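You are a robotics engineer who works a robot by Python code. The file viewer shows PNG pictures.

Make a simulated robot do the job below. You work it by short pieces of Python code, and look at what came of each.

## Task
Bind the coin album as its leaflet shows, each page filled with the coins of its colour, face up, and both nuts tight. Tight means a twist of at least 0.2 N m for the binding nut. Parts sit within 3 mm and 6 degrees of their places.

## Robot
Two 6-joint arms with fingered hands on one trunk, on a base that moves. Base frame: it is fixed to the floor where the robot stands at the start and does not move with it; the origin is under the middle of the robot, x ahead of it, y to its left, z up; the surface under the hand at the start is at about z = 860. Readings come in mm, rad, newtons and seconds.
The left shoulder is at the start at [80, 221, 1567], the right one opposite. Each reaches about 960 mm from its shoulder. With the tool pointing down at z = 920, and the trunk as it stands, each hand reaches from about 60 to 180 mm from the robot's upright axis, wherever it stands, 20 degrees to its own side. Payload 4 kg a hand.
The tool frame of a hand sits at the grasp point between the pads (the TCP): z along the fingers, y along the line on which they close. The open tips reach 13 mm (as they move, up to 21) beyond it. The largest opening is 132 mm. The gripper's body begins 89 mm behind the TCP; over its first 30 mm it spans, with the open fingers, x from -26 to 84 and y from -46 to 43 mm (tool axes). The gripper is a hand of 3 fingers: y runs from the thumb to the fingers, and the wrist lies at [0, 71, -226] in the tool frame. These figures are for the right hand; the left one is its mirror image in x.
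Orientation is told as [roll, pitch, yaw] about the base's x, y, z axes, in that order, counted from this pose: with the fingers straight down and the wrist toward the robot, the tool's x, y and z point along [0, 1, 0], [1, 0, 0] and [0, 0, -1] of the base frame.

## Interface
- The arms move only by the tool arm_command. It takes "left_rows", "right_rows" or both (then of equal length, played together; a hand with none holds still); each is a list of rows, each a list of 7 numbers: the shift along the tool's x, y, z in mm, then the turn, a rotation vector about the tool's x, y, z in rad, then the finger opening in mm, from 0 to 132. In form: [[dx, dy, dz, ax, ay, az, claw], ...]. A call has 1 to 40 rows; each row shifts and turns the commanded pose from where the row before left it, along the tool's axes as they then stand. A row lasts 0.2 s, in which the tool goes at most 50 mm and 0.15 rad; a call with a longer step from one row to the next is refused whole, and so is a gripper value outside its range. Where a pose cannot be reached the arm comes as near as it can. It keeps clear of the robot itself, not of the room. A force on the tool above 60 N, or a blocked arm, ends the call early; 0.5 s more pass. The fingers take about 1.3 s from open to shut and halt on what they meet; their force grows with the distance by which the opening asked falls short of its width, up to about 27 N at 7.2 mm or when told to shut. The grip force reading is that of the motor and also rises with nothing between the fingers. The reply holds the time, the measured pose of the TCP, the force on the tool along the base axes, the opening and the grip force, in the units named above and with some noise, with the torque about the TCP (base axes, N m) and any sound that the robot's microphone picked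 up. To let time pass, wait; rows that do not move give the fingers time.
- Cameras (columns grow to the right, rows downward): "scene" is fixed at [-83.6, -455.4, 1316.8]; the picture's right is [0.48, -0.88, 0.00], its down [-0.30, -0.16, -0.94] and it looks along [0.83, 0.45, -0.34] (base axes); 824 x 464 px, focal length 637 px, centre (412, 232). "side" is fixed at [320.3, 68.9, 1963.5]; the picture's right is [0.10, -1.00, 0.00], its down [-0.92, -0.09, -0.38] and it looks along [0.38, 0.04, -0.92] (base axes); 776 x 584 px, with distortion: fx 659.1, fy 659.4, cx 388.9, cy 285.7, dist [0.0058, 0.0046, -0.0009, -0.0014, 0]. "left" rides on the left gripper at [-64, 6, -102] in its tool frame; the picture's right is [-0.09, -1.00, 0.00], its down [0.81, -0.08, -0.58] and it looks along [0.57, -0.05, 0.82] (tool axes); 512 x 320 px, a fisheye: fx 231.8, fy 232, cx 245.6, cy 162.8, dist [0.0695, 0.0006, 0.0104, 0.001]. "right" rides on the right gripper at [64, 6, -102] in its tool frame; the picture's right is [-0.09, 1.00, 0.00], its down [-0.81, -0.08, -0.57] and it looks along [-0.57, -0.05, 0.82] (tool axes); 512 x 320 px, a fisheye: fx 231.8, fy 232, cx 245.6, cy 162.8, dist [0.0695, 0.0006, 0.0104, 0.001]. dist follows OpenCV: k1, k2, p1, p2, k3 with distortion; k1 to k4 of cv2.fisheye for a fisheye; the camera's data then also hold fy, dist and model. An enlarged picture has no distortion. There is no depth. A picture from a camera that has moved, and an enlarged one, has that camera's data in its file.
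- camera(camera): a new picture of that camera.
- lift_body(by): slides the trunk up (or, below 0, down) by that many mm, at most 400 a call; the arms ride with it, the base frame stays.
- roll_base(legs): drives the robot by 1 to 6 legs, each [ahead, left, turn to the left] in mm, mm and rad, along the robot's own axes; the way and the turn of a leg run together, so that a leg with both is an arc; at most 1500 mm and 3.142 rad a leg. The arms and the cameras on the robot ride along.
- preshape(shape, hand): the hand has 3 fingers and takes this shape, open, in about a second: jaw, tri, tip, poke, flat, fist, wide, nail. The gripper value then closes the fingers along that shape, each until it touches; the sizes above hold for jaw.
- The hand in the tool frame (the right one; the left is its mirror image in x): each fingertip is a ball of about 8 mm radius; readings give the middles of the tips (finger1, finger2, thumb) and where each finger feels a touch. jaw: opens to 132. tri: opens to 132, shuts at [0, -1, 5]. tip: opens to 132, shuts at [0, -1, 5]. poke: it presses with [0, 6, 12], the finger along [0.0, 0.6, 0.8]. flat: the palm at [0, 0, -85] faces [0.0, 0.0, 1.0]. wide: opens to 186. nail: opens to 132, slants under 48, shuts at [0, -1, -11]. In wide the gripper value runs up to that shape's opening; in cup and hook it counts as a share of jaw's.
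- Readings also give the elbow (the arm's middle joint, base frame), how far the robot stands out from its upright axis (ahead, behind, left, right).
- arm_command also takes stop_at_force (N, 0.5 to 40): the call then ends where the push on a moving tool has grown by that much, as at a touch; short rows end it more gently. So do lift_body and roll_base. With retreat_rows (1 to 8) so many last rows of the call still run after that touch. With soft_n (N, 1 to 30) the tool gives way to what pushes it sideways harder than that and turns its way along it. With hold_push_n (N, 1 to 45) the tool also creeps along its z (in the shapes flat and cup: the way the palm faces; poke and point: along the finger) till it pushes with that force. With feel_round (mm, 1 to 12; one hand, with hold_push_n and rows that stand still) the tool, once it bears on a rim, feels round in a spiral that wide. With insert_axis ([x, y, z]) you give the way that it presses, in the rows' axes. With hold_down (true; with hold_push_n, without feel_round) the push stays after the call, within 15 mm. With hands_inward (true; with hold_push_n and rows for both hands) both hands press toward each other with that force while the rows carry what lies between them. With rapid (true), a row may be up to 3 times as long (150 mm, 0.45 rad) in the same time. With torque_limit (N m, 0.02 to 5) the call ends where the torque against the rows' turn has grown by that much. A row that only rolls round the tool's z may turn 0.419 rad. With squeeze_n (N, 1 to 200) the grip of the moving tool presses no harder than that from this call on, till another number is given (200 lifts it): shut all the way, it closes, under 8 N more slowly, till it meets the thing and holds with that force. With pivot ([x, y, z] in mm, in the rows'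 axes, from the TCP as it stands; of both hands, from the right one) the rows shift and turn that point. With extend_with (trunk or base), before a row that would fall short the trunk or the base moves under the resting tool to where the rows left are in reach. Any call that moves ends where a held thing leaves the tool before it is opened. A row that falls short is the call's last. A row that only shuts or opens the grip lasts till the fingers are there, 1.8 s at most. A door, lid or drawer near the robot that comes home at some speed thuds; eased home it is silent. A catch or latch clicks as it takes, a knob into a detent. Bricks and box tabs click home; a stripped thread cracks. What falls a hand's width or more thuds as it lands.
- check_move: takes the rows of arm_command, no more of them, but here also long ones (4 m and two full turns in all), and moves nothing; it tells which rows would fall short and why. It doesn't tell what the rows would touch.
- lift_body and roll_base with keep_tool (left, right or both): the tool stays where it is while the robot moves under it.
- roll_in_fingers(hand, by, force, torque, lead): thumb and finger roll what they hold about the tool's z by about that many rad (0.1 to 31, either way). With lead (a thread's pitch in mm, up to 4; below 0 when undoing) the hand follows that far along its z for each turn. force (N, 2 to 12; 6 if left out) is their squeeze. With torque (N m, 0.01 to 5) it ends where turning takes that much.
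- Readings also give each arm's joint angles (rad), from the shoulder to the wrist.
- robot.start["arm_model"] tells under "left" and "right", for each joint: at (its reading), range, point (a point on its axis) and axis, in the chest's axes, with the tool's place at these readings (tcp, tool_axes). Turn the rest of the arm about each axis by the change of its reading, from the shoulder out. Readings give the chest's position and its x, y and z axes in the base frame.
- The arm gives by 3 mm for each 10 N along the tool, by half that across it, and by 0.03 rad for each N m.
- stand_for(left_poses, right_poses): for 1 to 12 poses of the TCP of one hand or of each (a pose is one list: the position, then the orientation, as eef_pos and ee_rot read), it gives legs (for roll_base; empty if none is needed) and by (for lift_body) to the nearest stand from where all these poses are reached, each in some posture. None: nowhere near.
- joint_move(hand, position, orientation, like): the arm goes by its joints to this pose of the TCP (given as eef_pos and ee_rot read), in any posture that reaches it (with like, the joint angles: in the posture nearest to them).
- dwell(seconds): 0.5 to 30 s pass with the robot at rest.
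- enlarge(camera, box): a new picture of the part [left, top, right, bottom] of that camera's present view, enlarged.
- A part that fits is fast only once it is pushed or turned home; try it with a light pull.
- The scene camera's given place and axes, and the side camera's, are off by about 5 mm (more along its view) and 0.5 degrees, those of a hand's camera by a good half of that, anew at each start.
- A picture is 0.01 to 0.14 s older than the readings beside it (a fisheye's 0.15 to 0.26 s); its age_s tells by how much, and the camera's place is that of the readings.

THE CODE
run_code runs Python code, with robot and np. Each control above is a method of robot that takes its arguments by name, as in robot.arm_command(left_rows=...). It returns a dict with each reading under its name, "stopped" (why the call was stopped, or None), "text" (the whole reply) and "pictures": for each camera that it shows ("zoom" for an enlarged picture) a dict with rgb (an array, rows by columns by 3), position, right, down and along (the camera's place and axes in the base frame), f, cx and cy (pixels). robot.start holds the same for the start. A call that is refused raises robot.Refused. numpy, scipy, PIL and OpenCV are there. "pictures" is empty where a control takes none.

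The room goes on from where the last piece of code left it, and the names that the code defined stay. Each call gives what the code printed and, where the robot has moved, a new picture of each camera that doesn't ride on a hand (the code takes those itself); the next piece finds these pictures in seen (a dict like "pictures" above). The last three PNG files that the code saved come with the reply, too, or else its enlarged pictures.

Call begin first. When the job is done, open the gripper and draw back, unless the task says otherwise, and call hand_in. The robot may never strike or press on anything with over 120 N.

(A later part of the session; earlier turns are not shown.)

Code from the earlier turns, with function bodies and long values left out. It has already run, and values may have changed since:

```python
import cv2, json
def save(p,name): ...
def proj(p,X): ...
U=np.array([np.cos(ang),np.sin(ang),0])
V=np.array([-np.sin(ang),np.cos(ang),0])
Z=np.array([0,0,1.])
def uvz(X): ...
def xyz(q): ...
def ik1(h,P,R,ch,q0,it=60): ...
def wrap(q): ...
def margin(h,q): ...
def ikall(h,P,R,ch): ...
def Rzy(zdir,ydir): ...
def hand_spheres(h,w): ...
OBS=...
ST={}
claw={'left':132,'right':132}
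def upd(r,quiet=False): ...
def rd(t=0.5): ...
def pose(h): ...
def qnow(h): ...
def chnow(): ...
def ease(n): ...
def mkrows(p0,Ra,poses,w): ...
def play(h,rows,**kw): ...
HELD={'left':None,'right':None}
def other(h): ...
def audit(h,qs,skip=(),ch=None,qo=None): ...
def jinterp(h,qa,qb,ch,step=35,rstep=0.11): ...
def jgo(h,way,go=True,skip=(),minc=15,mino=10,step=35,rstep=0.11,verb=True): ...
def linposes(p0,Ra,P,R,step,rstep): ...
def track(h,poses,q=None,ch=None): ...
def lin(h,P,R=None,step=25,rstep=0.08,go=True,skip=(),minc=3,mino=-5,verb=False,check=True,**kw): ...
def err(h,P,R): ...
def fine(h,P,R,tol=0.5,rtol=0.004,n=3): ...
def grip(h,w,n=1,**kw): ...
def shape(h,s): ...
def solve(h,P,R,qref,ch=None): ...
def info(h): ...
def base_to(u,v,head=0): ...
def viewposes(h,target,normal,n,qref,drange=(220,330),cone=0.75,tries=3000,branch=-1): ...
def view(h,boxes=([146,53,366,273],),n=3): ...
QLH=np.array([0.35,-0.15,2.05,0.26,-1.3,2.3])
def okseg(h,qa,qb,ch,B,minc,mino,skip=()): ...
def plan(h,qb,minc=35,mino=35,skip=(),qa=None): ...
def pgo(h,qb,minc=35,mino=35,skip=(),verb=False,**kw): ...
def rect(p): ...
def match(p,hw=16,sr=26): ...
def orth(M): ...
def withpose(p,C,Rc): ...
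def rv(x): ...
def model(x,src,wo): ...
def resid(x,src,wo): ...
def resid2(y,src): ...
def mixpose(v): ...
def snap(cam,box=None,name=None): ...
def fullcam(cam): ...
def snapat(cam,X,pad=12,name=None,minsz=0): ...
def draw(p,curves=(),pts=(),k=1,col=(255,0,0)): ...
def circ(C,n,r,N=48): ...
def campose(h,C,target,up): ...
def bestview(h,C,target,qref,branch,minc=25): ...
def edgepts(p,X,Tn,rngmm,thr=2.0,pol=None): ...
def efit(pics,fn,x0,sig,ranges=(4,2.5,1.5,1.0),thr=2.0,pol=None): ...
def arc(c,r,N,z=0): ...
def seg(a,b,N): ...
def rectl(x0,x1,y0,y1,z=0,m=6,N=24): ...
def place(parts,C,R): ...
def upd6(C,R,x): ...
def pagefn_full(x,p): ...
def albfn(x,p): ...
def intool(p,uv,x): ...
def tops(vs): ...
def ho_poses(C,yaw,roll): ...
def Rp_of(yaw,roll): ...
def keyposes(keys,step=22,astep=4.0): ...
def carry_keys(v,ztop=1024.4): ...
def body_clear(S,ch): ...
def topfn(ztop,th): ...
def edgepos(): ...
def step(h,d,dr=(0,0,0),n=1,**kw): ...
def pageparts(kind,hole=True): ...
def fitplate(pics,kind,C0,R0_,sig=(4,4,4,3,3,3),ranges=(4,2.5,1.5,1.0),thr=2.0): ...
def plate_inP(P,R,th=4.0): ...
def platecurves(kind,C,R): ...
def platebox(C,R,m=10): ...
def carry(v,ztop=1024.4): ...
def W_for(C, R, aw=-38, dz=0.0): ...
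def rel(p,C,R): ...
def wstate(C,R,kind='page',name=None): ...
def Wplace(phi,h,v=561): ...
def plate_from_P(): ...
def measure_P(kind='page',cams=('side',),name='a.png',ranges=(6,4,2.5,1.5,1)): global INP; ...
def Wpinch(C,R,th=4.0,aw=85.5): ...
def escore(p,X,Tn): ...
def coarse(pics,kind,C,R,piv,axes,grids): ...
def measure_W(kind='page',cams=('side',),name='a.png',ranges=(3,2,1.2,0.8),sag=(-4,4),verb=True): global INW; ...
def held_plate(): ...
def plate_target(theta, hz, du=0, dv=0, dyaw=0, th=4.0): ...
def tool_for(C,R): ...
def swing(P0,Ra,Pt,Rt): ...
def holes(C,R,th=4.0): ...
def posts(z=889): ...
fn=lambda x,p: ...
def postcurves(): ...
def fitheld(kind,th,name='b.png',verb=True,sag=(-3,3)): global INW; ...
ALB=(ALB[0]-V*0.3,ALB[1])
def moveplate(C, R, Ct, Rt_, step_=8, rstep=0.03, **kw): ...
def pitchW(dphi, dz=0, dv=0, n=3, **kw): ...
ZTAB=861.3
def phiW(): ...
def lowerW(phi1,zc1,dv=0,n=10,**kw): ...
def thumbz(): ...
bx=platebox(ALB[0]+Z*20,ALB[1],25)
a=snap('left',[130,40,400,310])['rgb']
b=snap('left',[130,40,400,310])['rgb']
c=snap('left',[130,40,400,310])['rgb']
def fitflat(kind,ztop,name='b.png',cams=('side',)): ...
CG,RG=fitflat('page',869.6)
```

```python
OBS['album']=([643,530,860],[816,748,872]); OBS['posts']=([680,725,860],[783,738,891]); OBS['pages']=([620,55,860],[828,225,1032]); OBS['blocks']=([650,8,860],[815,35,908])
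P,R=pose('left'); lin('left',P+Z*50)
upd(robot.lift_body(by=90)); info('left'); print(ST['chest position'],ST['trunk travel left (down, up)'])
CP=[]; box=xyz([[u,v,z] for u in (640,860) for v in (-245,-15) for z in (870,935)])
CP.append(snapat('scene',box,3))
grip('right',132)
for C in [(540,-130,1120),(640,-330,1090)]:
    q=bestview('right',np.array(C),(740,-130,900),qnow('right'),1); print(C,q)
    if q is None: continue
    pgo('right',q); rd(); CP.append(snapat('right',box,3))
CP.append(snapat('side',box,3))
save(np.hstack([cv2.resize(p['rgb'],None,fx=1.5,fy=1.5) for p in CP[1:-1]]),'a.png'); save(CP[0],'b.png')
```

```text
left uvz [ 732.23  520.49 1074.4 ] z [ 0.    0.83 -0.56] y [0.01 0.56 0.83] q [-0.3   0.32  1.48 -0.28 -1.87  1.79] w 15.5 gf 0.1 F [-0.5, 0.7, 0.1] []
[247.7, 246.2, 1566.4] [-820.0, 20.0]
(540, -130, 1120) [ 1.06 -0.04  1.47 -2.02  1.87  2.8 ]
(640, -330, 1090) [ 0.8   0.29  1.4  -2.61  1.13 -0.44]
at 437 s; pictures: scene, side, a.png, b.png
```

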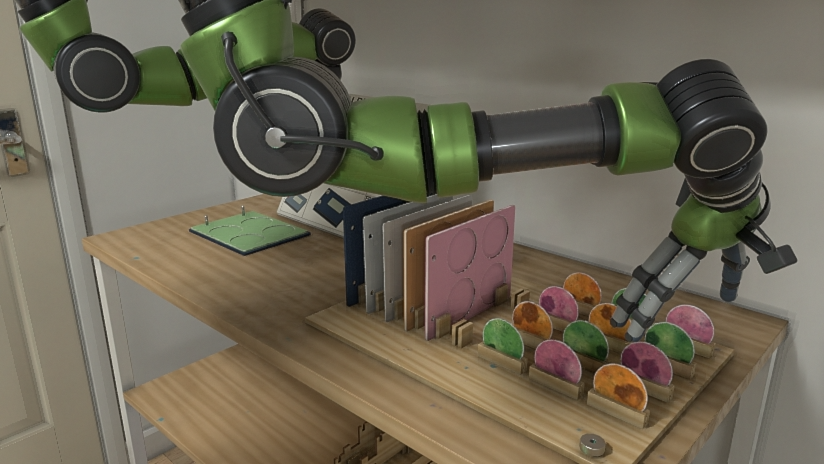

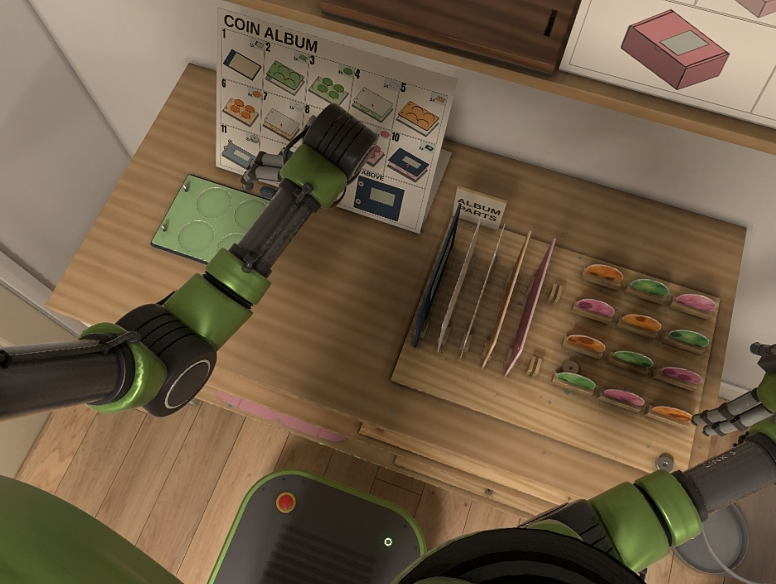

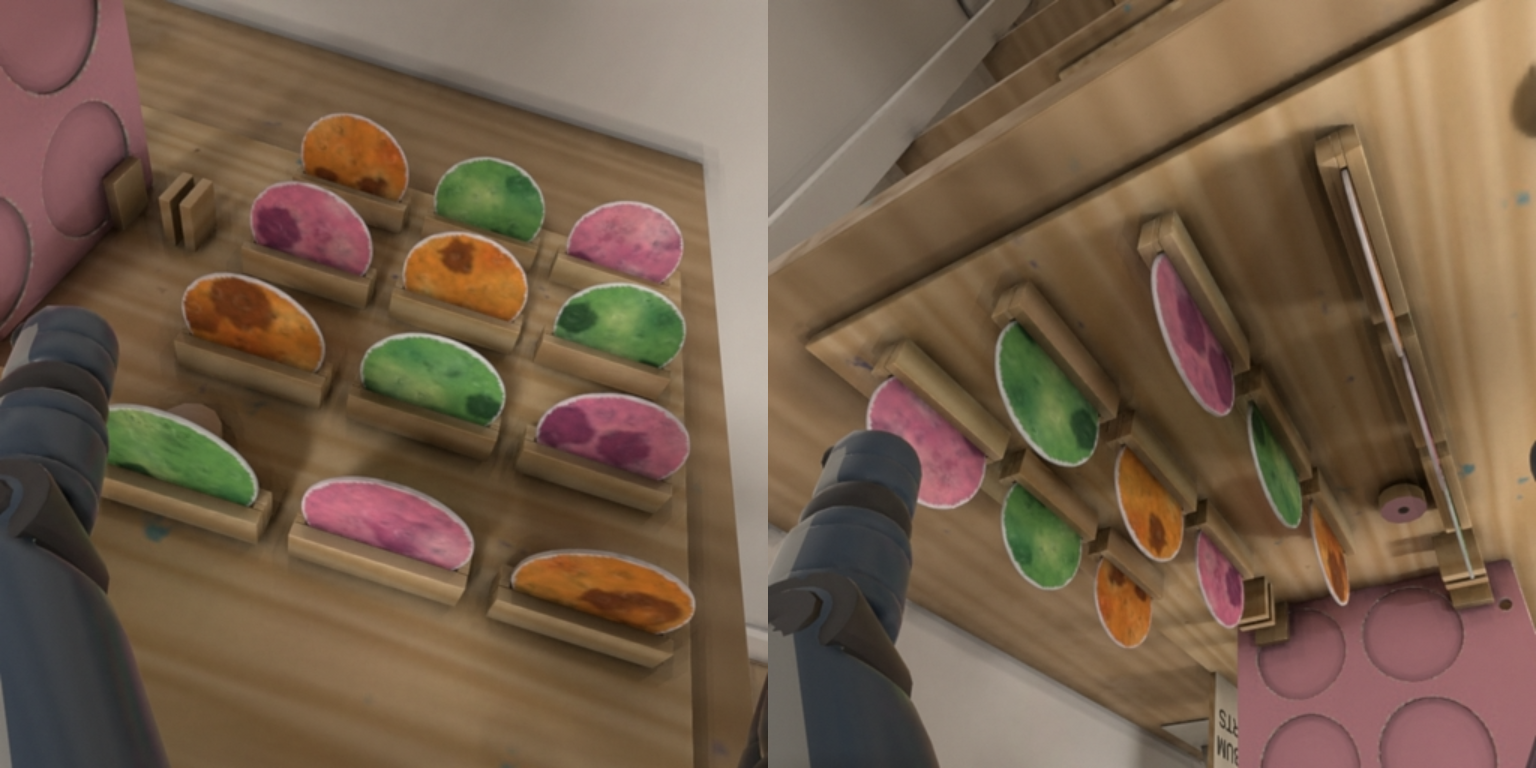

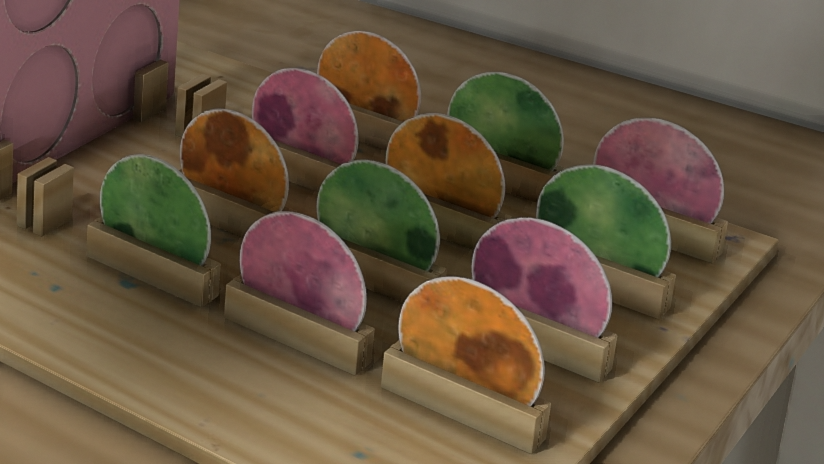

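```python
tops_sc={(0,0):(143,155),(0,1):(290,211),(0,2):(455,277),(1,0):(224,109),(1,1):(366,160),(1,2):(528,218),(2,0):(294,68),(2,1):(433,114),(2,2):(592,166),(3,0):(359,31),(3,1):(494,72),(3,2):(645,119)}
def coinarc(x,p):
    C=xyz(x[:3]); R=rv(V*x[4]/100+Z*x[5]/100)@np.array([V,Z,U]).T
    t=np.radians(np.linspace(-10,190,50)); return place([(np.c_[x[3]*np.cos(t),x[3]*np.sin(t),0*t],np.c_[-np.sin(t),np.cos(t),0*t])],C,R)
COIN={}; cur=[]
for (i,j),uv in tops_sc.items():
    best=None
    for du in np.arange(-6,6.1,1.5):
        for dv in np.arange(-6,6.1,1.5):
            x0=[652+68*i+du,-46-80*j+dv,901.5,31.5,0,0]; X,Tn=coinarc(np.array(x0),None); s=sum(escore(p,X,Tn) for p in CP)
            if best is None or s>best[0]: best=(s,x0)
    x,inf=efit(CP,coinarc,best[1],[3,3,2,2,2,1],ranges=(2.5,1.5,1.0)); COIN[(i,j)]=x; cur.append(coinarc(x,None)[0]); print((i,j),x,inf['inl'],inf['n'],inf['med'])
save(np.hstack([draw(p,cur,k=1.6,col=(0,0,255)) for p in CP[1:-1]]),'a.png'); save(draw(CP[0],cur,k=1.6,col=(0,0,255)),'b.png')
```

```text
(0, 0) [651.31 -48.93 900.89  31.62   2.01  -1.74] 136 200 0.46
(0, 1) [ 650.41 -128.5   900.09   32.17    2.51   -1.28] 137 200 0.57
(0, 2) [ 649.34 -208.55  900.08   31.94    0.98   -0.25] 122 200 0.41
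(1, 0) [719.34 -49.68 900.61  31.7    1.55  -1.6 ] 153 200 0.48
(1, 1) [ 718.28 -129.25  899.92   32.13    3.     -0.69] 142 200 0.51
(1, 2) [ 716.58 -209.74  900.62   31.71    3.33    1.23] 155 200 0.35
(2, 0) [786.82 -50.03 900.17  32.03   3.44  -0.42] 156 200 0.47
(2, 1) [ 786.38 -129.91  899.89   32.12    2.72   -0.6 ] 169 200 0.39
(2, 2) [ 786.26 -209.99  900.09   31.6     0.81   -0.55] 177 200 0.4
(3, 0) [854.72 -50.01 901.    30.96   4.05  -1.39] 161 200 0.4
(3, 1) [ 854.47 -130.34  901.37   30.86   -3.32   -3.23] 155 200 0.49
(3, 2) [ 853.69 -210.72  900.01   32.03    2.69   -1.02] 150 200 0.33
at 437 s; pictures: a.png, b.png
```

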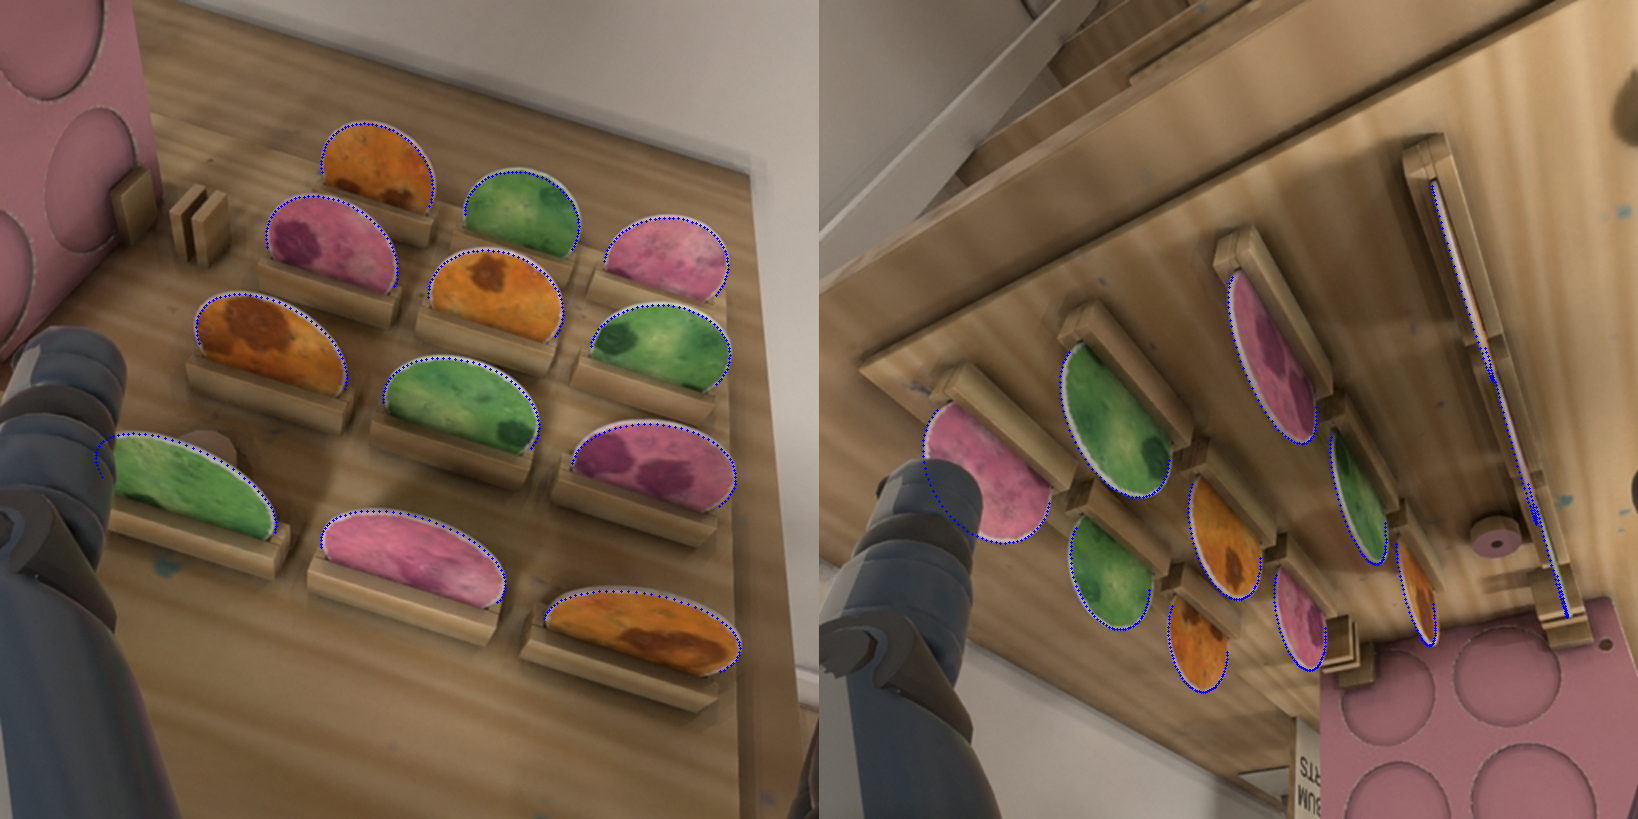

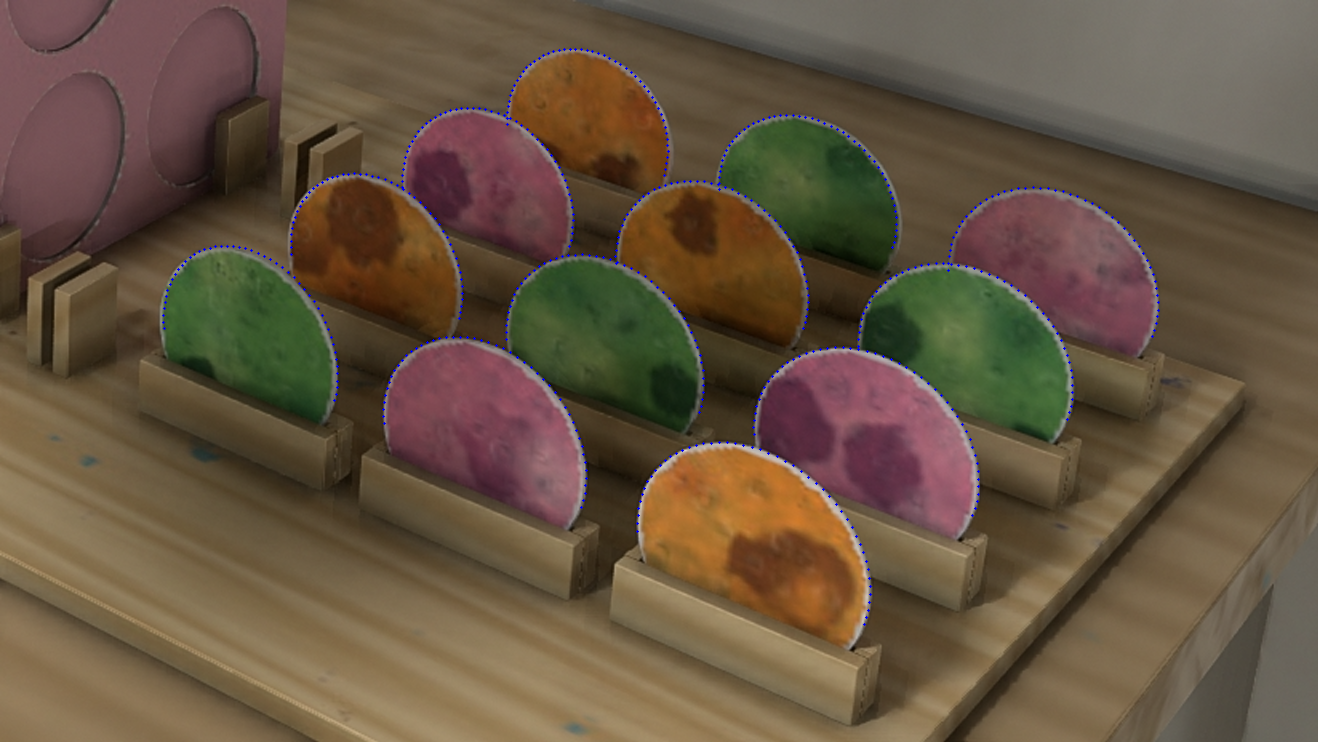

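```python
ch=chnow()
def coinC(i,j): return xyz([651.8+68.0*i-1.0*j*(1 if i<2 else 0.4),-49-0.4*i-80.1*j,900.5])
def coinpick(i,j,tilt=15):
    t=np.radians(tilt); R=Rzy([0,np.sin(t),-np.cos(t)],[-1,0,0]); return coinC(i,j)+U*0.3-R[:,2]*(18+4.5),R
for ij in [(0,0),(0,2),(3,0),(3,2)]:
    for tl in (10,20):
        P,R=coinpick(*ij,tl)
        print(ij,tl,[(q,round(margin('right',q).min(),2),audit('right',[q],skip=('coins',),qo=QLH)['room']) for q in ikall('right',P,R,ch)+ikall('right',P+Z*60,R,ch) if q[4]>0])
def coin_ho(C,yaw,pit):
    y,p=np.radians(yaw),np.radians(pit); z=np.array([np.sin(y)*np.cos(p),np.cos(y)*np.cos(p),-np.sin(p)]); RP=Rzy(z,[0,0,1])
    C=xyz(C); RW=np.array([np.cross(RP[:,0],-RP[:,1]),RP[:,0],-RP[:,1]]).T
    return (C-RP[:,2]*22.5,RP),(C-RW[:,2]*4.5,RW)
for C in [(680,400,1010),(700,420,990)]:
  for yaw in (25,35,45):
    (PP,RP),(PW,RW)=coin_ho(C,yaw,20)
    qp=[q for q in ikall('right',PP,RP,ch) if q[4]>0][0]; qw=[q for q in ikall('left',PW,RW,ch) if q[4]<0][0]
    print(C,yaw,qp,qw,audit('right',[qp],qo=qw),uvz(RW[:,1]))
for a,t in [(-27,38),(51,-38)]:
    C=CG+RG@np.array([a,t,0]); print([q for q in ikall('left',C+Z*12,Rzy([0,0,-1],[-1,0.15,0]),ch) if q[4]<0])
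```

```text
(0, 0) 10 [(array([ 0.47, -0.02,  1.56, -2.63,  1.01, -0.57]), np.float64(0.23), (33.7, 'tray', 6)), (array([ 0.47, -0.03,  1.75, -2.68,  1.17, -0.48]), np.float64(0.19), (83.0, 'blocks', 14))]
(0, 0) 20 [(array([ 0.57,  0.04,  1.46, -2.46,  1.11, -0.63]), np.float64(0.41), (30.8, 'tray', 6)), (array([ 0.57,  0.03,  1.65, -2.5 ,  1.25, -0.52]), np.float64(0.36), (84.4, 'blocks', 14))]
(0, 2) 10 [(array([ 0.79,  0.25,  1.24, -2.49,  1.13, -0.9 ]), np.float64(0.37), (33.7, 'tray', 6)), (array([ 0.79,  0.23,  1.44, -2.53,  1.28, -0.79]), np.float64(0.33), (93.7, 'tray', 6))]
(0, 2) 20 [(array([ 0.85,  0.35,  1.05, -2.37,  1.22, -0.93]), np.float64(0.49), (30.8, 'tray', 6)), (array([ 0.84,  0.32,  1.28, -2.41,  1.36, -0.79]), np.float64(0.45), (90.8, 'tray', 6))]
(3, 0) 10 [(array([ 0.31,  0.61,  0.67, -2.62,  0.7 , -0.56]), np.float64(0.25), (33.7, 'tray', 6)), (array([ 0.31,  0.53,  0.98, -2.72,  0.91, -0.41]), np.float64(0.14), (62.6, 'shelf', 3))]
(3, 0) 20 [(array([ 0.38,  0.78,  0.3 , -2.27,  0.68, -0.84]), np.float64(0.26), (30.8, 'tray', 6)), (array([ 0.38,  0.59,  0.84, -2.5 ,  0.94, -0.51]), np.float64(0.36), (72.9, 'shelf', 3))]
(3, 2) 10 []
(3, 2) 20 []
(680, 400, 1010) 25 [-0.37 -0.04  1.64 -2.77  1.23  2.31] [-0.04  0.04  1.73  0.54 -1.22  2.84] {'room': (12.7, 'pages', 0), 'other': (-0.1, (6, 9)), 'body': 61.0, 'margin': 0.1, 'minJ6': 1.23} [-0.91  0.42  0.  ]
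(680, 400, 1010) 35 [-0.46 -0.1   1.7  -2.87  1.14  2.58] [-0.03  0.09  1.68  0.63 -1.32  2.68] {'room': (21.3, 'pages', 5), 'other': (-0.1, (6, 9)), 'body': 62.9, 'margin': -0.01, 'minJ6': 1.14} [-0.82  0.57  0.  ]
(680, 400, 1010) 45 [-0.56 -0.14  1.73 -3.01  1.09  2.88] [-0.03  0.14  1.61  0.69 -1.42  2.53] {'room': (29.6, 'pages', 5), 'other': (-0.1, (6, 9)), 'body': 68.1, 'margin': -0.15, 'minJ6': 1.09} [-0.71  0.71  0.  ]
(700, 420, 990) 25 [-0.4   0.03  1.49 -2.77  1.15  2.32] [ 0.01  0.09  1.62  0.58 -1.19  2.76] {'room': (14.1, 'pages', 1), 'other': (-0.1, (6, 9)), 'body': 62.8, 'margin': 0.1, 'minJ6': 1.15} [-0.91  0.42  0.  ]
(700, 420, 990) 35 [-0.48 -0.02  1.56 -2.88  1.08  2.59] [ 0.02  0.14  1.55  0.66 -1.29  2.59] {'room': (27.1, 'pages', 1), 'other': (-0.1, (6, 9)), 'body': 58.1, 'margin': -0.01, 'minJ6': 1.08} [-0.82  0.57  0.  ]
(700, 420, 990) 45 [-0.58 -0.06  1.59 -3.02  1.03  2.89] [ 0.02  0.19  1.49  0.71 -1.39  2.45] {'room': (37.6, 'pages', 5), 'other': (-0.1, (6, 9)), 'body': 57.8, 'margin': -0.15, 'minJ6': 1.03} [-0.71  0.71  0.  ]
[array([ 0.35,  0.31,  1.04,  0.46, -0.76,  2.41])]
[array([ 0.22,  0.02,  1.41,  0.33, -0.79,  2.62])]
at 437 s; pictures: none, as the robot has not moved
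```

```python
c2=(ch[0]-Z*70,ch[1])
for ij in [(0,0),(0,2),(3,0),(3,2)]:
    P,R=coinpick(*ij,15)
    print(ij,[(q,round(margin('right',q).min(),2),audit('right',[q],skip=('coins',),qo=QLH,ch=c2)['room']) for q in ikall('right',P,R,c2)+ikall('right',P+Z*60,R,c2) if q[4]>0])
for C,yaw,pit in [((680,410,1030),-15,15),((680,410,1030),-25,15),((660,420,1050),-15,5),((680,410,1060),25,0),((680,410,1060),30,5)]:
    (PP,RP),(PW,RW)=coin_ho(C,yaw,pit)
    qp=[q for q in ikall('right',PP,RP,c2) if q[4]>0][0]; qw=[q for q in ikall('left',PW,RW,c2) if q[4]<0][0]; qw2=ik1('left',PW-50*RW[:,2],RW,c2,qw)
    print(C,yaw,pit,qp,qw,qw2,audit('right',[qp],qo=qw,ch=c2))
for a,t in [(-27,38),(51,-38)]:
    C=CG+RG@np.array([a,t,0]); print([[q for q in ikall('left',C+Z*12,Rzy([0,0,-1],[-1,k,0]),c2) if q[4]<0] for k in (0.15,-0.8)])
```

```text
(0, 0) [(array([ 0.52,  0.  ,  1.73, -2.59,  1.24, -0.48]), np.float64(0.27), (32.3, 'tray', 6)), (array([ 0.52,  0.02,  1.88, -2.62,  1.38, -0.39]), np.float64(0.25), (83.8, 'blocks', 14))]
(0, 2) [(array([ 0.82,  0.27,  1.39, -2.47,  1.35, -0.77]), np.float64(0.39), (32.3, 'tray', 6)), (array([ 0.82,  0.28,  1.55, -2.49,  1.48, -0.67]), np.float64(0.37), (92.3, 'tray', 6))]
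(3, 0) [(array([ 0.34,  0.55,  0.96, -2.62,  0.95, -0.43]), np.float64(0.24), (32.3, 'tray', 6)), (array([ 0.34,  0.53,  1.16, -2.68,  1.12, -0.33]), np.float64(0.19), (66.9, 'shelf', 3))]
(3, 2) [(array([ 0.58,  0.84,  0.63, -2.5 ,  1.05, -0.7 ]), np.float64(0.36), (67.2, 'shelf', 3))]
(680, 410, 1030) -15 15 [-0.24  0.33  1.38 -2.53  1.7   1.63] [-0.2  -0.02  2.09 -0.11 -1.34 -2.6 ] [-0.17  0.03  2.19 -0.09 -1.49 -2.64] {'room': (15.4, 'pages', 0), 'other': (-0.1, (6, 9)), 'body': 105.6, 'margin': 0.31, 'minJ6': 1.7}
(680, 410, 1030) -25 15 [-0.25  0.44  1.21 -2.53  1.74  1.46] [-0.25 -0.02  2.09 -0.26 -1.38 -2.4 ] [-0.22  0.02  2.2  -0.24 -1.52 -2.46] {'room': (21.8, 'pages', 1), 'other': (-0.1, (6, 9)), 'body': 116.0, 'margin': 0.26, 'minJ6': 1.74}
(660, 420, 1050) -15 5 [-0.23  0.28  1.39 -2.35  1.66  1.61] [-0.29  0.01  2.14 -0.28 -1.51 -2.63] [-0.27  0.08  2.23 -0.28 -1.65 -2.69] {'room': (9.9, 'pages', 1), 'other': (-0.1, (6, 9)), 'body': 103.5, 'margin': 0.34, 'minJ6': 1.66}
(680, 410, 1060) 25 0 [-0.32 -0.11  1.82 -2.48  1.13  2.22] [-0.21  0.08  2.09  0.14 -1.49  2.96] [-0.21  0.16  2.17  0.14 -1.64  2.98] {'room': (6.5, 'pages', 1), 'other': (-0.1, (6, 9)), 'body': 63.4, 'margin': 0.39, 'minJ6': 1.13}
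(680, 410, 1060) 30 5 [-0.38 -0.13  1.9  -2.64  1.16  2.42] [-0.15  0.1   2.07  0.3  -1.53  2.89] [-0.14  0.18  2.14  0.31 -1.67  2.93] {'room': (27.1, 'pages', 1), 'other': (-0.1, (6, 9)), 'body': 65.5, 'margin': 0.22, 'minJ6': 1.16}
[[array([ 0.35,  0.26,  1.32,  0.38, -0.97,  2.53])], [array([ 0.23,  0.25,  1.32, -0.35, -0.96, -2.58])]]
[[array([ 0.22, -0.01,  1.65,  0.28, -0.99,  2.7 ])], [array([ 0.08,  0.01,  1.63, -0.43, -1.07, -2.44])]]
at 437 s; pictures: none, as the robot has not moved
```

```python
(PPc,RPc),(PWc,RWc)=coin_ho((680,440,1020),-20,15)
pgo('right',[0.6,0.15,2.0,-2.5,1.45,-0.5]); grip('right',16)
P,R=pose('left'); lin('left',P+xyz([-30,60,40])); grip('left',80)
QLC=np.array([0.2,0.0,2.05,-0.3,-1.3,-2.5]); print(audit('left',[QLC],ch=c2)); pgo('left',QLC,verb=True)
upd(robot.lift_body(by=-70)); print(ST['chest position'])
COIN_P=np.array([(31*np.cos(t),0,22.5+31*np.sin(t),3) for t in np.linspace(-0.5,3.64,7)])
def pickcoin(i,j,look=False):
    P,R=coinpick(i,j); grip('right',16)
    q=solve('right',P+Z*50,R,[0.55,0.3,1.4,-2.55,1.2,-0.5]); pgo('right',q,minc=22,step=45,rstep=0.14)
    lin('right',P+Z*24,R,skip=('coins',)); 
    p0,_=pose('right'); r=step('right',P-p0,n=4,stop_at_force=3); assert not r['stopped']
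    if look: rd(); a=snap('right',[170,70,330,230])['rgb']
    grip('right',0,n=2,squeeze_n=14); rd(); info('right')
    assert ST['right_gripper_force']>8 and sum(t is not None for t in ST.get('right_touch',[]))==3
    if look: save(np.hstack([a,snap('right',[170,70,330,230])['rgb']]),'a.png')
    r=step('right',Z*24,n=4,stop_at_force=6); assert not r['stopped']
    step('right',Z*60,n=3); HELD['right']=COIN_P
def presentcoin():
    q=solve('right',PPc,RPc,[-0.25,0.4,1.3,-2.53,1.7,1.55]); pgo('right',q,minc=25,verb=True,step=40,rstep=0.13); rd()
pickcoin(0,0,look=True); presentcoin(); info('right')
qw=solve('left',PWc-45*RWc[:,2],RWc,[-0.2,0,2.2,-0.2,-1.5,-2.55]); pgo('left',qw,mino=15,verb=True); rd()
P,R=pose('right'); Cc=P+R[:,2]*22.5
pl=snapat('left',circ(Cc,R[:,1],40),3); pr=snapat('right',circ(Cc,R[:,1],45),12); pd_=snapat('side',circ(Cc,R[:,1],45),3)
save(np.hstack([draw(p,[circ(Cc,R[:,1],31.5)],k=600/p['rgb'].shape[0])[:599] for p in (pl,pr,pd_)]),'b.png')
```

```text
{'room': (140.1, 'album', 10), 'other': (330.0, (18, 18)), 'body': 82.8, 'margin': 0.5, 'minJ6': 1.3}
jgo left 45 {'room': (81.1, 'shelf', 3), 'other': (320.9, (18, 18)), 'body': 82.8, 'margin': 0.02, 'minJ6': 1.3}
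[247.3, 247.1, 1498.7]
right uvz [650.11 -54.51 921.1 ] z [ 0.    0.26 -0.97] y [-1.   -0.01 -0.  ] q [ 0.53 -0.01  1.75 -2.58  1.24 -0.5 ] w 0.2 gf 13.7 F [-0.44, 0.12, -0.19] [('right_touch', [[12.2, 1.9, 4.2], [-12.2, -0.3, 5.6], [-0.2, -0.6, 3.4]])]
jgo right 32 {'room': (26.7, 'pages', 0), 'other': (104.4, (21, 6)), 'body': 100.5, 'margin': 0.18, 'minJ6': 1.46}
right uvz [ 693.99  418.69 1022.3 ] z [-0.33  0.91 -0.26] y [-0.08  0.25  0.97] q [-0.29  0.41  1.22 -2.53  1.66  1.56] w 0.2 gf 14.1 F [0.37, 0.21, -0.35] [('right_touch', [[11.5, -0.4, 4.1], [-11.1, -0.1, 4.4], [0.4, -1.1, 4.5]])]
jgo left 7 {'room': (144.4, 'album', 10), 'other': (30.5, (6, 6)), 'body': 70.8, 'margin': 0.38, 'minJ6': 1.32}
at 477 s; pictures: scene, side, a.png, b.png
```

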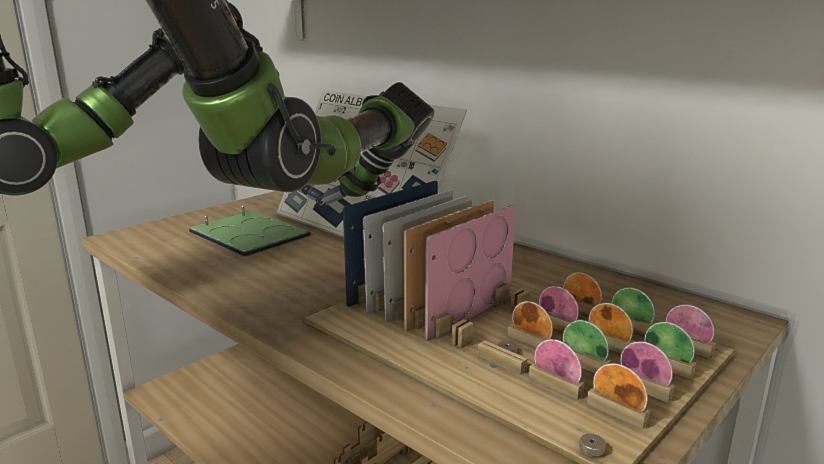

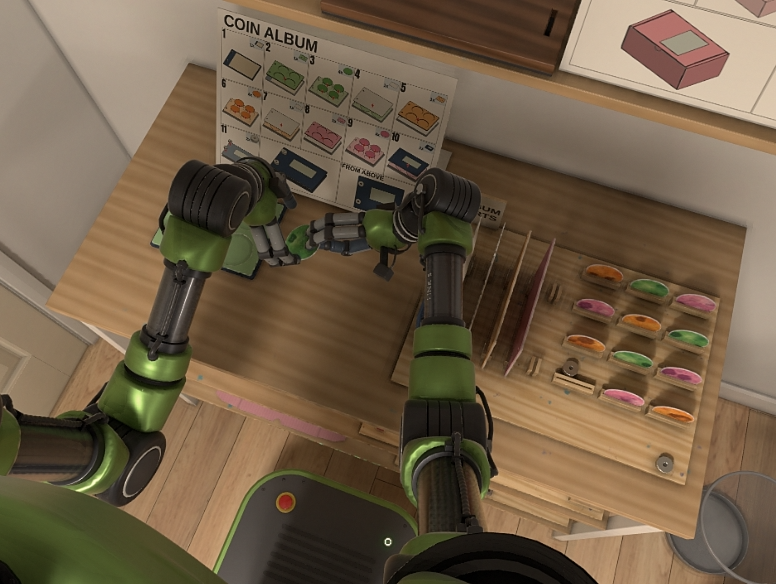

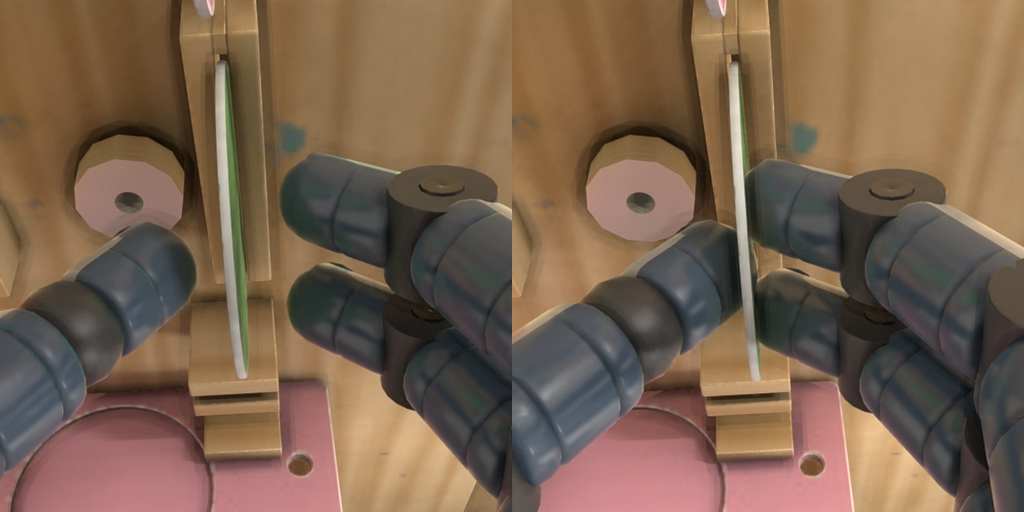

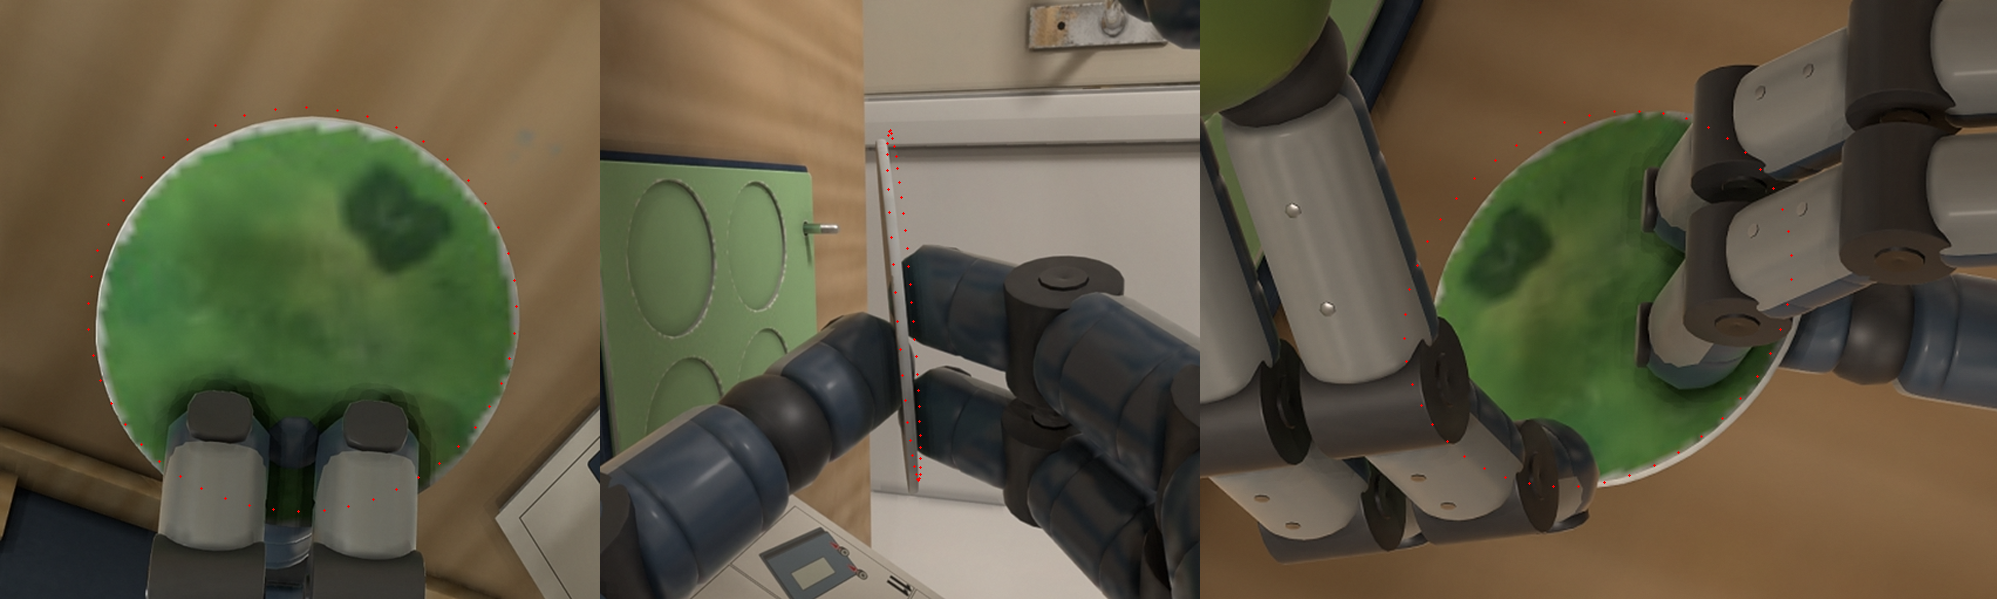

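```python
def coinsil(C,R,r,th,p,N=90,keep=None):
    t=np.arange(N)*2*np.pi/N; rad=np.c_[np.cos(t),np.sin(t),0*t]@R.T; Tn=np.c_[-np.sin(t),np.cos(t),0*t]@R.T; n=R[:,2]
    return rad,Tn,n
def mkcoinfn(C0,R0_,pics,occ=None,N=120,r0=None):
    # C0 is the middle of the coin; silhouette side fixed from the start pose
    t=np.arange(N)*2*np.pi/N; rad=np.c_[np.cos(t),np.sin(t),0*t]; tan=np.c_[-np.sin(t),np.cos(t),0*t]; pre={}
    for p in pics:
        X=C0+31*rad@R0_.T; d=p['position']-X; up=np.sign((p['position']-C0)@R0_[:,2])
        near=(d*(rad@R0_.T)).sum(1)>0; side=np.where(near,-up,up)
        keep=np.ones(N,bool)
        if occ is not None:
            for s in occ:
                w=s[:3]-p['position']; dd=-d/np.linalg.norm(d,axis=1)[:,None]; al=dd@w
                keep&=~((np.linalg.norm(w-al[:,None]*dd,axis=1)<s[3])&(al<np.linalg.norm(d,axis=1)+2))
        pre[id(p)]=(side[keep],keep,up)
    def fn(x,p):
        C,R=upd6(C0,R0_,np.r_[x[:5],0]); side,keep,up=pre[id(p)]; r,th=x[5],x[6]
        return C+(r*rad[keep]+np.outer(side*th/2,[0,0,1]))@R.T,up*tan[keep]@R.T
    return fn
def fingerocc(h,grow=1.0):
    P,R=pose(h); H=hand_spheres(h,ST[h+'_width'])[6:]; out=[]
    for k in range(3):
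        f=H[4*k:4*k+4].copy(); f[0,:3]=ST[h+'_fingertips'][[0,1,2][k] if h=='right' else [1,0,2][k]]
        for a,b in zip(f[:-1],f[1:]):
            for t in (0,0.33,0.66): out.append(a+(b-a)*t)
    out=np.array(out); return np.c_[P+out[:,:3]@R.T,out[:,3]+grow]
def coinframe(Rp): return np.array([Rp[:,2],Rp[:,0],Rp[:,1]]).T
occ=np.vstack([fingerocc('left'),fingerocc('right')])
Rc0=coinframe(R); print(np.linalg.det(Rc0))
def whiten(p):
    q=dict(p); q.pop('sm',None); a=p['rgb'].astype(np.float32); w=a.min(2); q['sm']=cv2.GaussianBlur(np.dstack([w,w,w])*0.58,(0,0),0.8); return q
plw=whiten(pl)
fn=mkcoinfn(Cc,Rc0,[plw],occ); X,Tn=fn(np.array([0,0,0,0,0,31.2,1.6]),plw); uv=proj(plw,X); t_=proj(plw,X+Tn)-uv; print('normal outward?',np.sign((np.c_[-t_[:,1],t_[:,0]]*(uv-proj(plw,Cc))).sum(1)).mean())
x,inf=efit([plw],fn,[0,0,0,0,0,31.2,1.6],[3,3,1,4,4,0.6,0.1],ranges=(3,2,1,0.6),pol=[-0.58]*3,thr=1.0); print(x,inf)
C1_,R1_=upd6(Cc,Rc0,np.r_[x[:5],0])
fn2=mkcoinfn(C1_,R1_,[plw,pr],occ)
x2,inf=efit([plw,pr],fn2,[0,0,0,0,0,x[5],1.6],[3,3,2,6,6,0.6,0.3],ranges=(0.8,0.6,0.4),thr=1.0); print(x2,inf)
C2_,R2_=upd6(C1_,R1_,np.r_[x2[:5],0]); print('in P',pr['R'].T@(C2_-pr['P']),pr['R'].T@R2_[:,2])
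save(np.hstack([draw(p,[fn2(x2,p)[0]],k=1.7) for p in (plw,pr)]),'a.png')
```

```text
1.0
normal outward? 1.0
[-1.29 -1.02  0.08  2.96  6.66 31.22  1.6 ] {'inl': 88, 'n': 90, 'med': 0.2, 'sd': array([0.41, 0.07, 0.94, 0.58, 0.8 , 0.19, 0.1 ])}
[-0.    0.01  0.02 -0.47  0.46 31.22  1.45] {'inl': 129, 'n': 175, 'med': 0.37, 'sd': array([0.05, 0.03, 0.06, 0.28, 0.37, 0.03, 0.15])}
in P [-0.4   0.42 20.62] [-0.02  1.    0.07]
at 477 s; pictures: a.png
```

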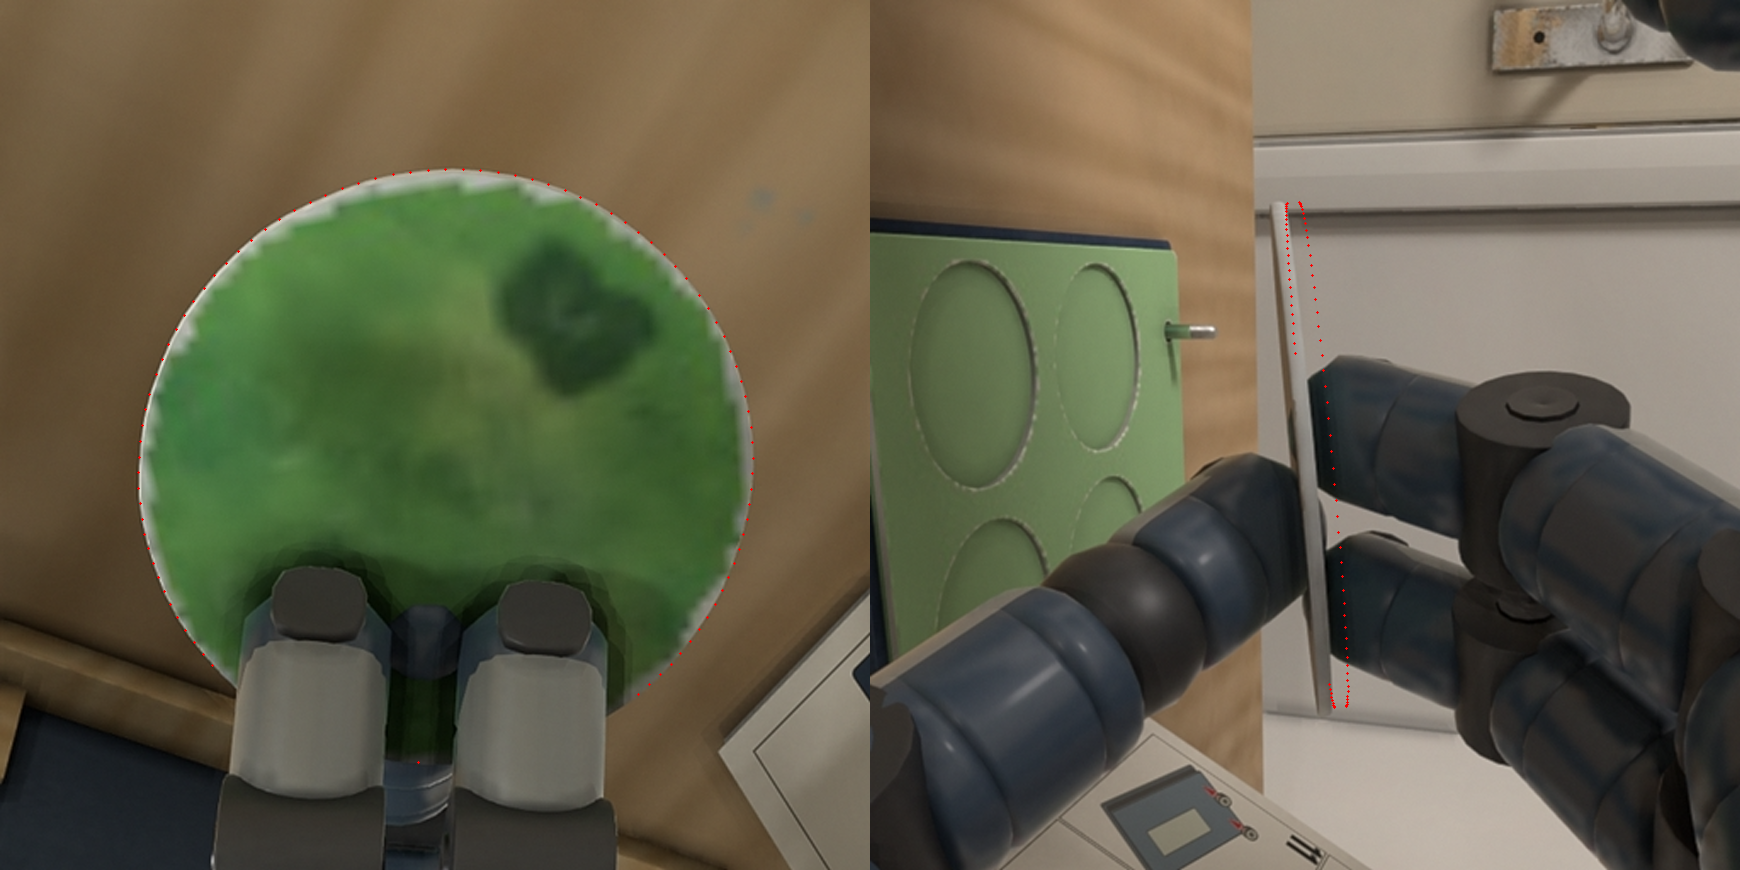

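```python
RC,THC=31.5,1.6
def fitcoin(C,R,name=None,rng=(3,2,1,0.6),sig=(3,3,3,5,5),hands=('left','right'),verb=True):
    p=whiten(snapat('left',circ(C,R[:,2],38),3)); occ=np.vstack([fingerocc(h) for h in hands])
    fn=mkcoinfn(C,R,[p],occ); x,inf=efit([p],fn,[0,0,0,0,0,RC,THC],list(sig)+[0.001,0.001],ranges=rng,pol=[-0.58]*3,thr=0.8)
    C2,R2=upd6(C,R,np.r_[x[:5],0]); c=p['R'].T@(C2-p['P']); n=p['R'].T@R2[:,2]
    if verb: print('  coin in W',c,'tilt',np.degrees(n[:2]).round(1),inf['inl'],inf['n'],inf['med'])
    if name: save(draw(p,[fn(x,p)[0]],p['P']+p['tips']@p['R'].T,k=1.5),name)
    return C2,R2,c,inf,p
CINW=np.array([0,0.45,4.3])
def W_for_coin(C,R):
    P,Rw=pose('left'); z=-R[:,2]; y=Rw[:,1]-z*(Rw[:,1]@z); y/=np.linalg.norm(y); Rn=np.array([np.cross(y,z),y,z]).T
    return C-Rn@CINW,Rn
Ck,Rk,c,inf,p=fitcoin(C2_,R2_)
grip('left',78)
P,R=W_for_coin(Ck,Rk); lin('left',P-R[:,2]*15,R,mino=-15); rd()
Ck,Rk,c,inf,p=fitcoin(Ck,Rk)
P,R=W_for_coin(Ck,Rk); r=lin('left',P,R,step=5,mino=-15,stop_at_force=3); rd()
Ck,Rk,c,inf,p=fitcoin(Ck,Rk,name='a.png'); print(ST['left_fingertips'])
if np.abs(c-CINW).max()>0.7:
    step('left',p['R']@(c-CINW)); rd(); Ck,Rk,c,inf,p=fitcoin(Ck,Rk,name='a.png')
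snap('right',[150,60,350,260],'b.png')
```

```text
coin in W [ 2.27 -4.06 50.96] tilt [-4.4 -1.8] 90 91 0.26
  coin in W [-1.32 -0.55 19.25] tilt [ 0.3 -0. ] 87 90 0.3
  coin in W [-0.47  0.65  5.79] tilt [ 0.3 -0.1] 83 90 0.3
[[-12.7, 46.8, 5.4], [12.2, 47.8, 4.9], [-0.1, -47.6, 4.8]]
  coin in W [-0.25  0.92  3.98] tilt [ 0.2 -0.1] 79 89 0.32
at 481 s; pictures: scene, side, a.png, b.png
```

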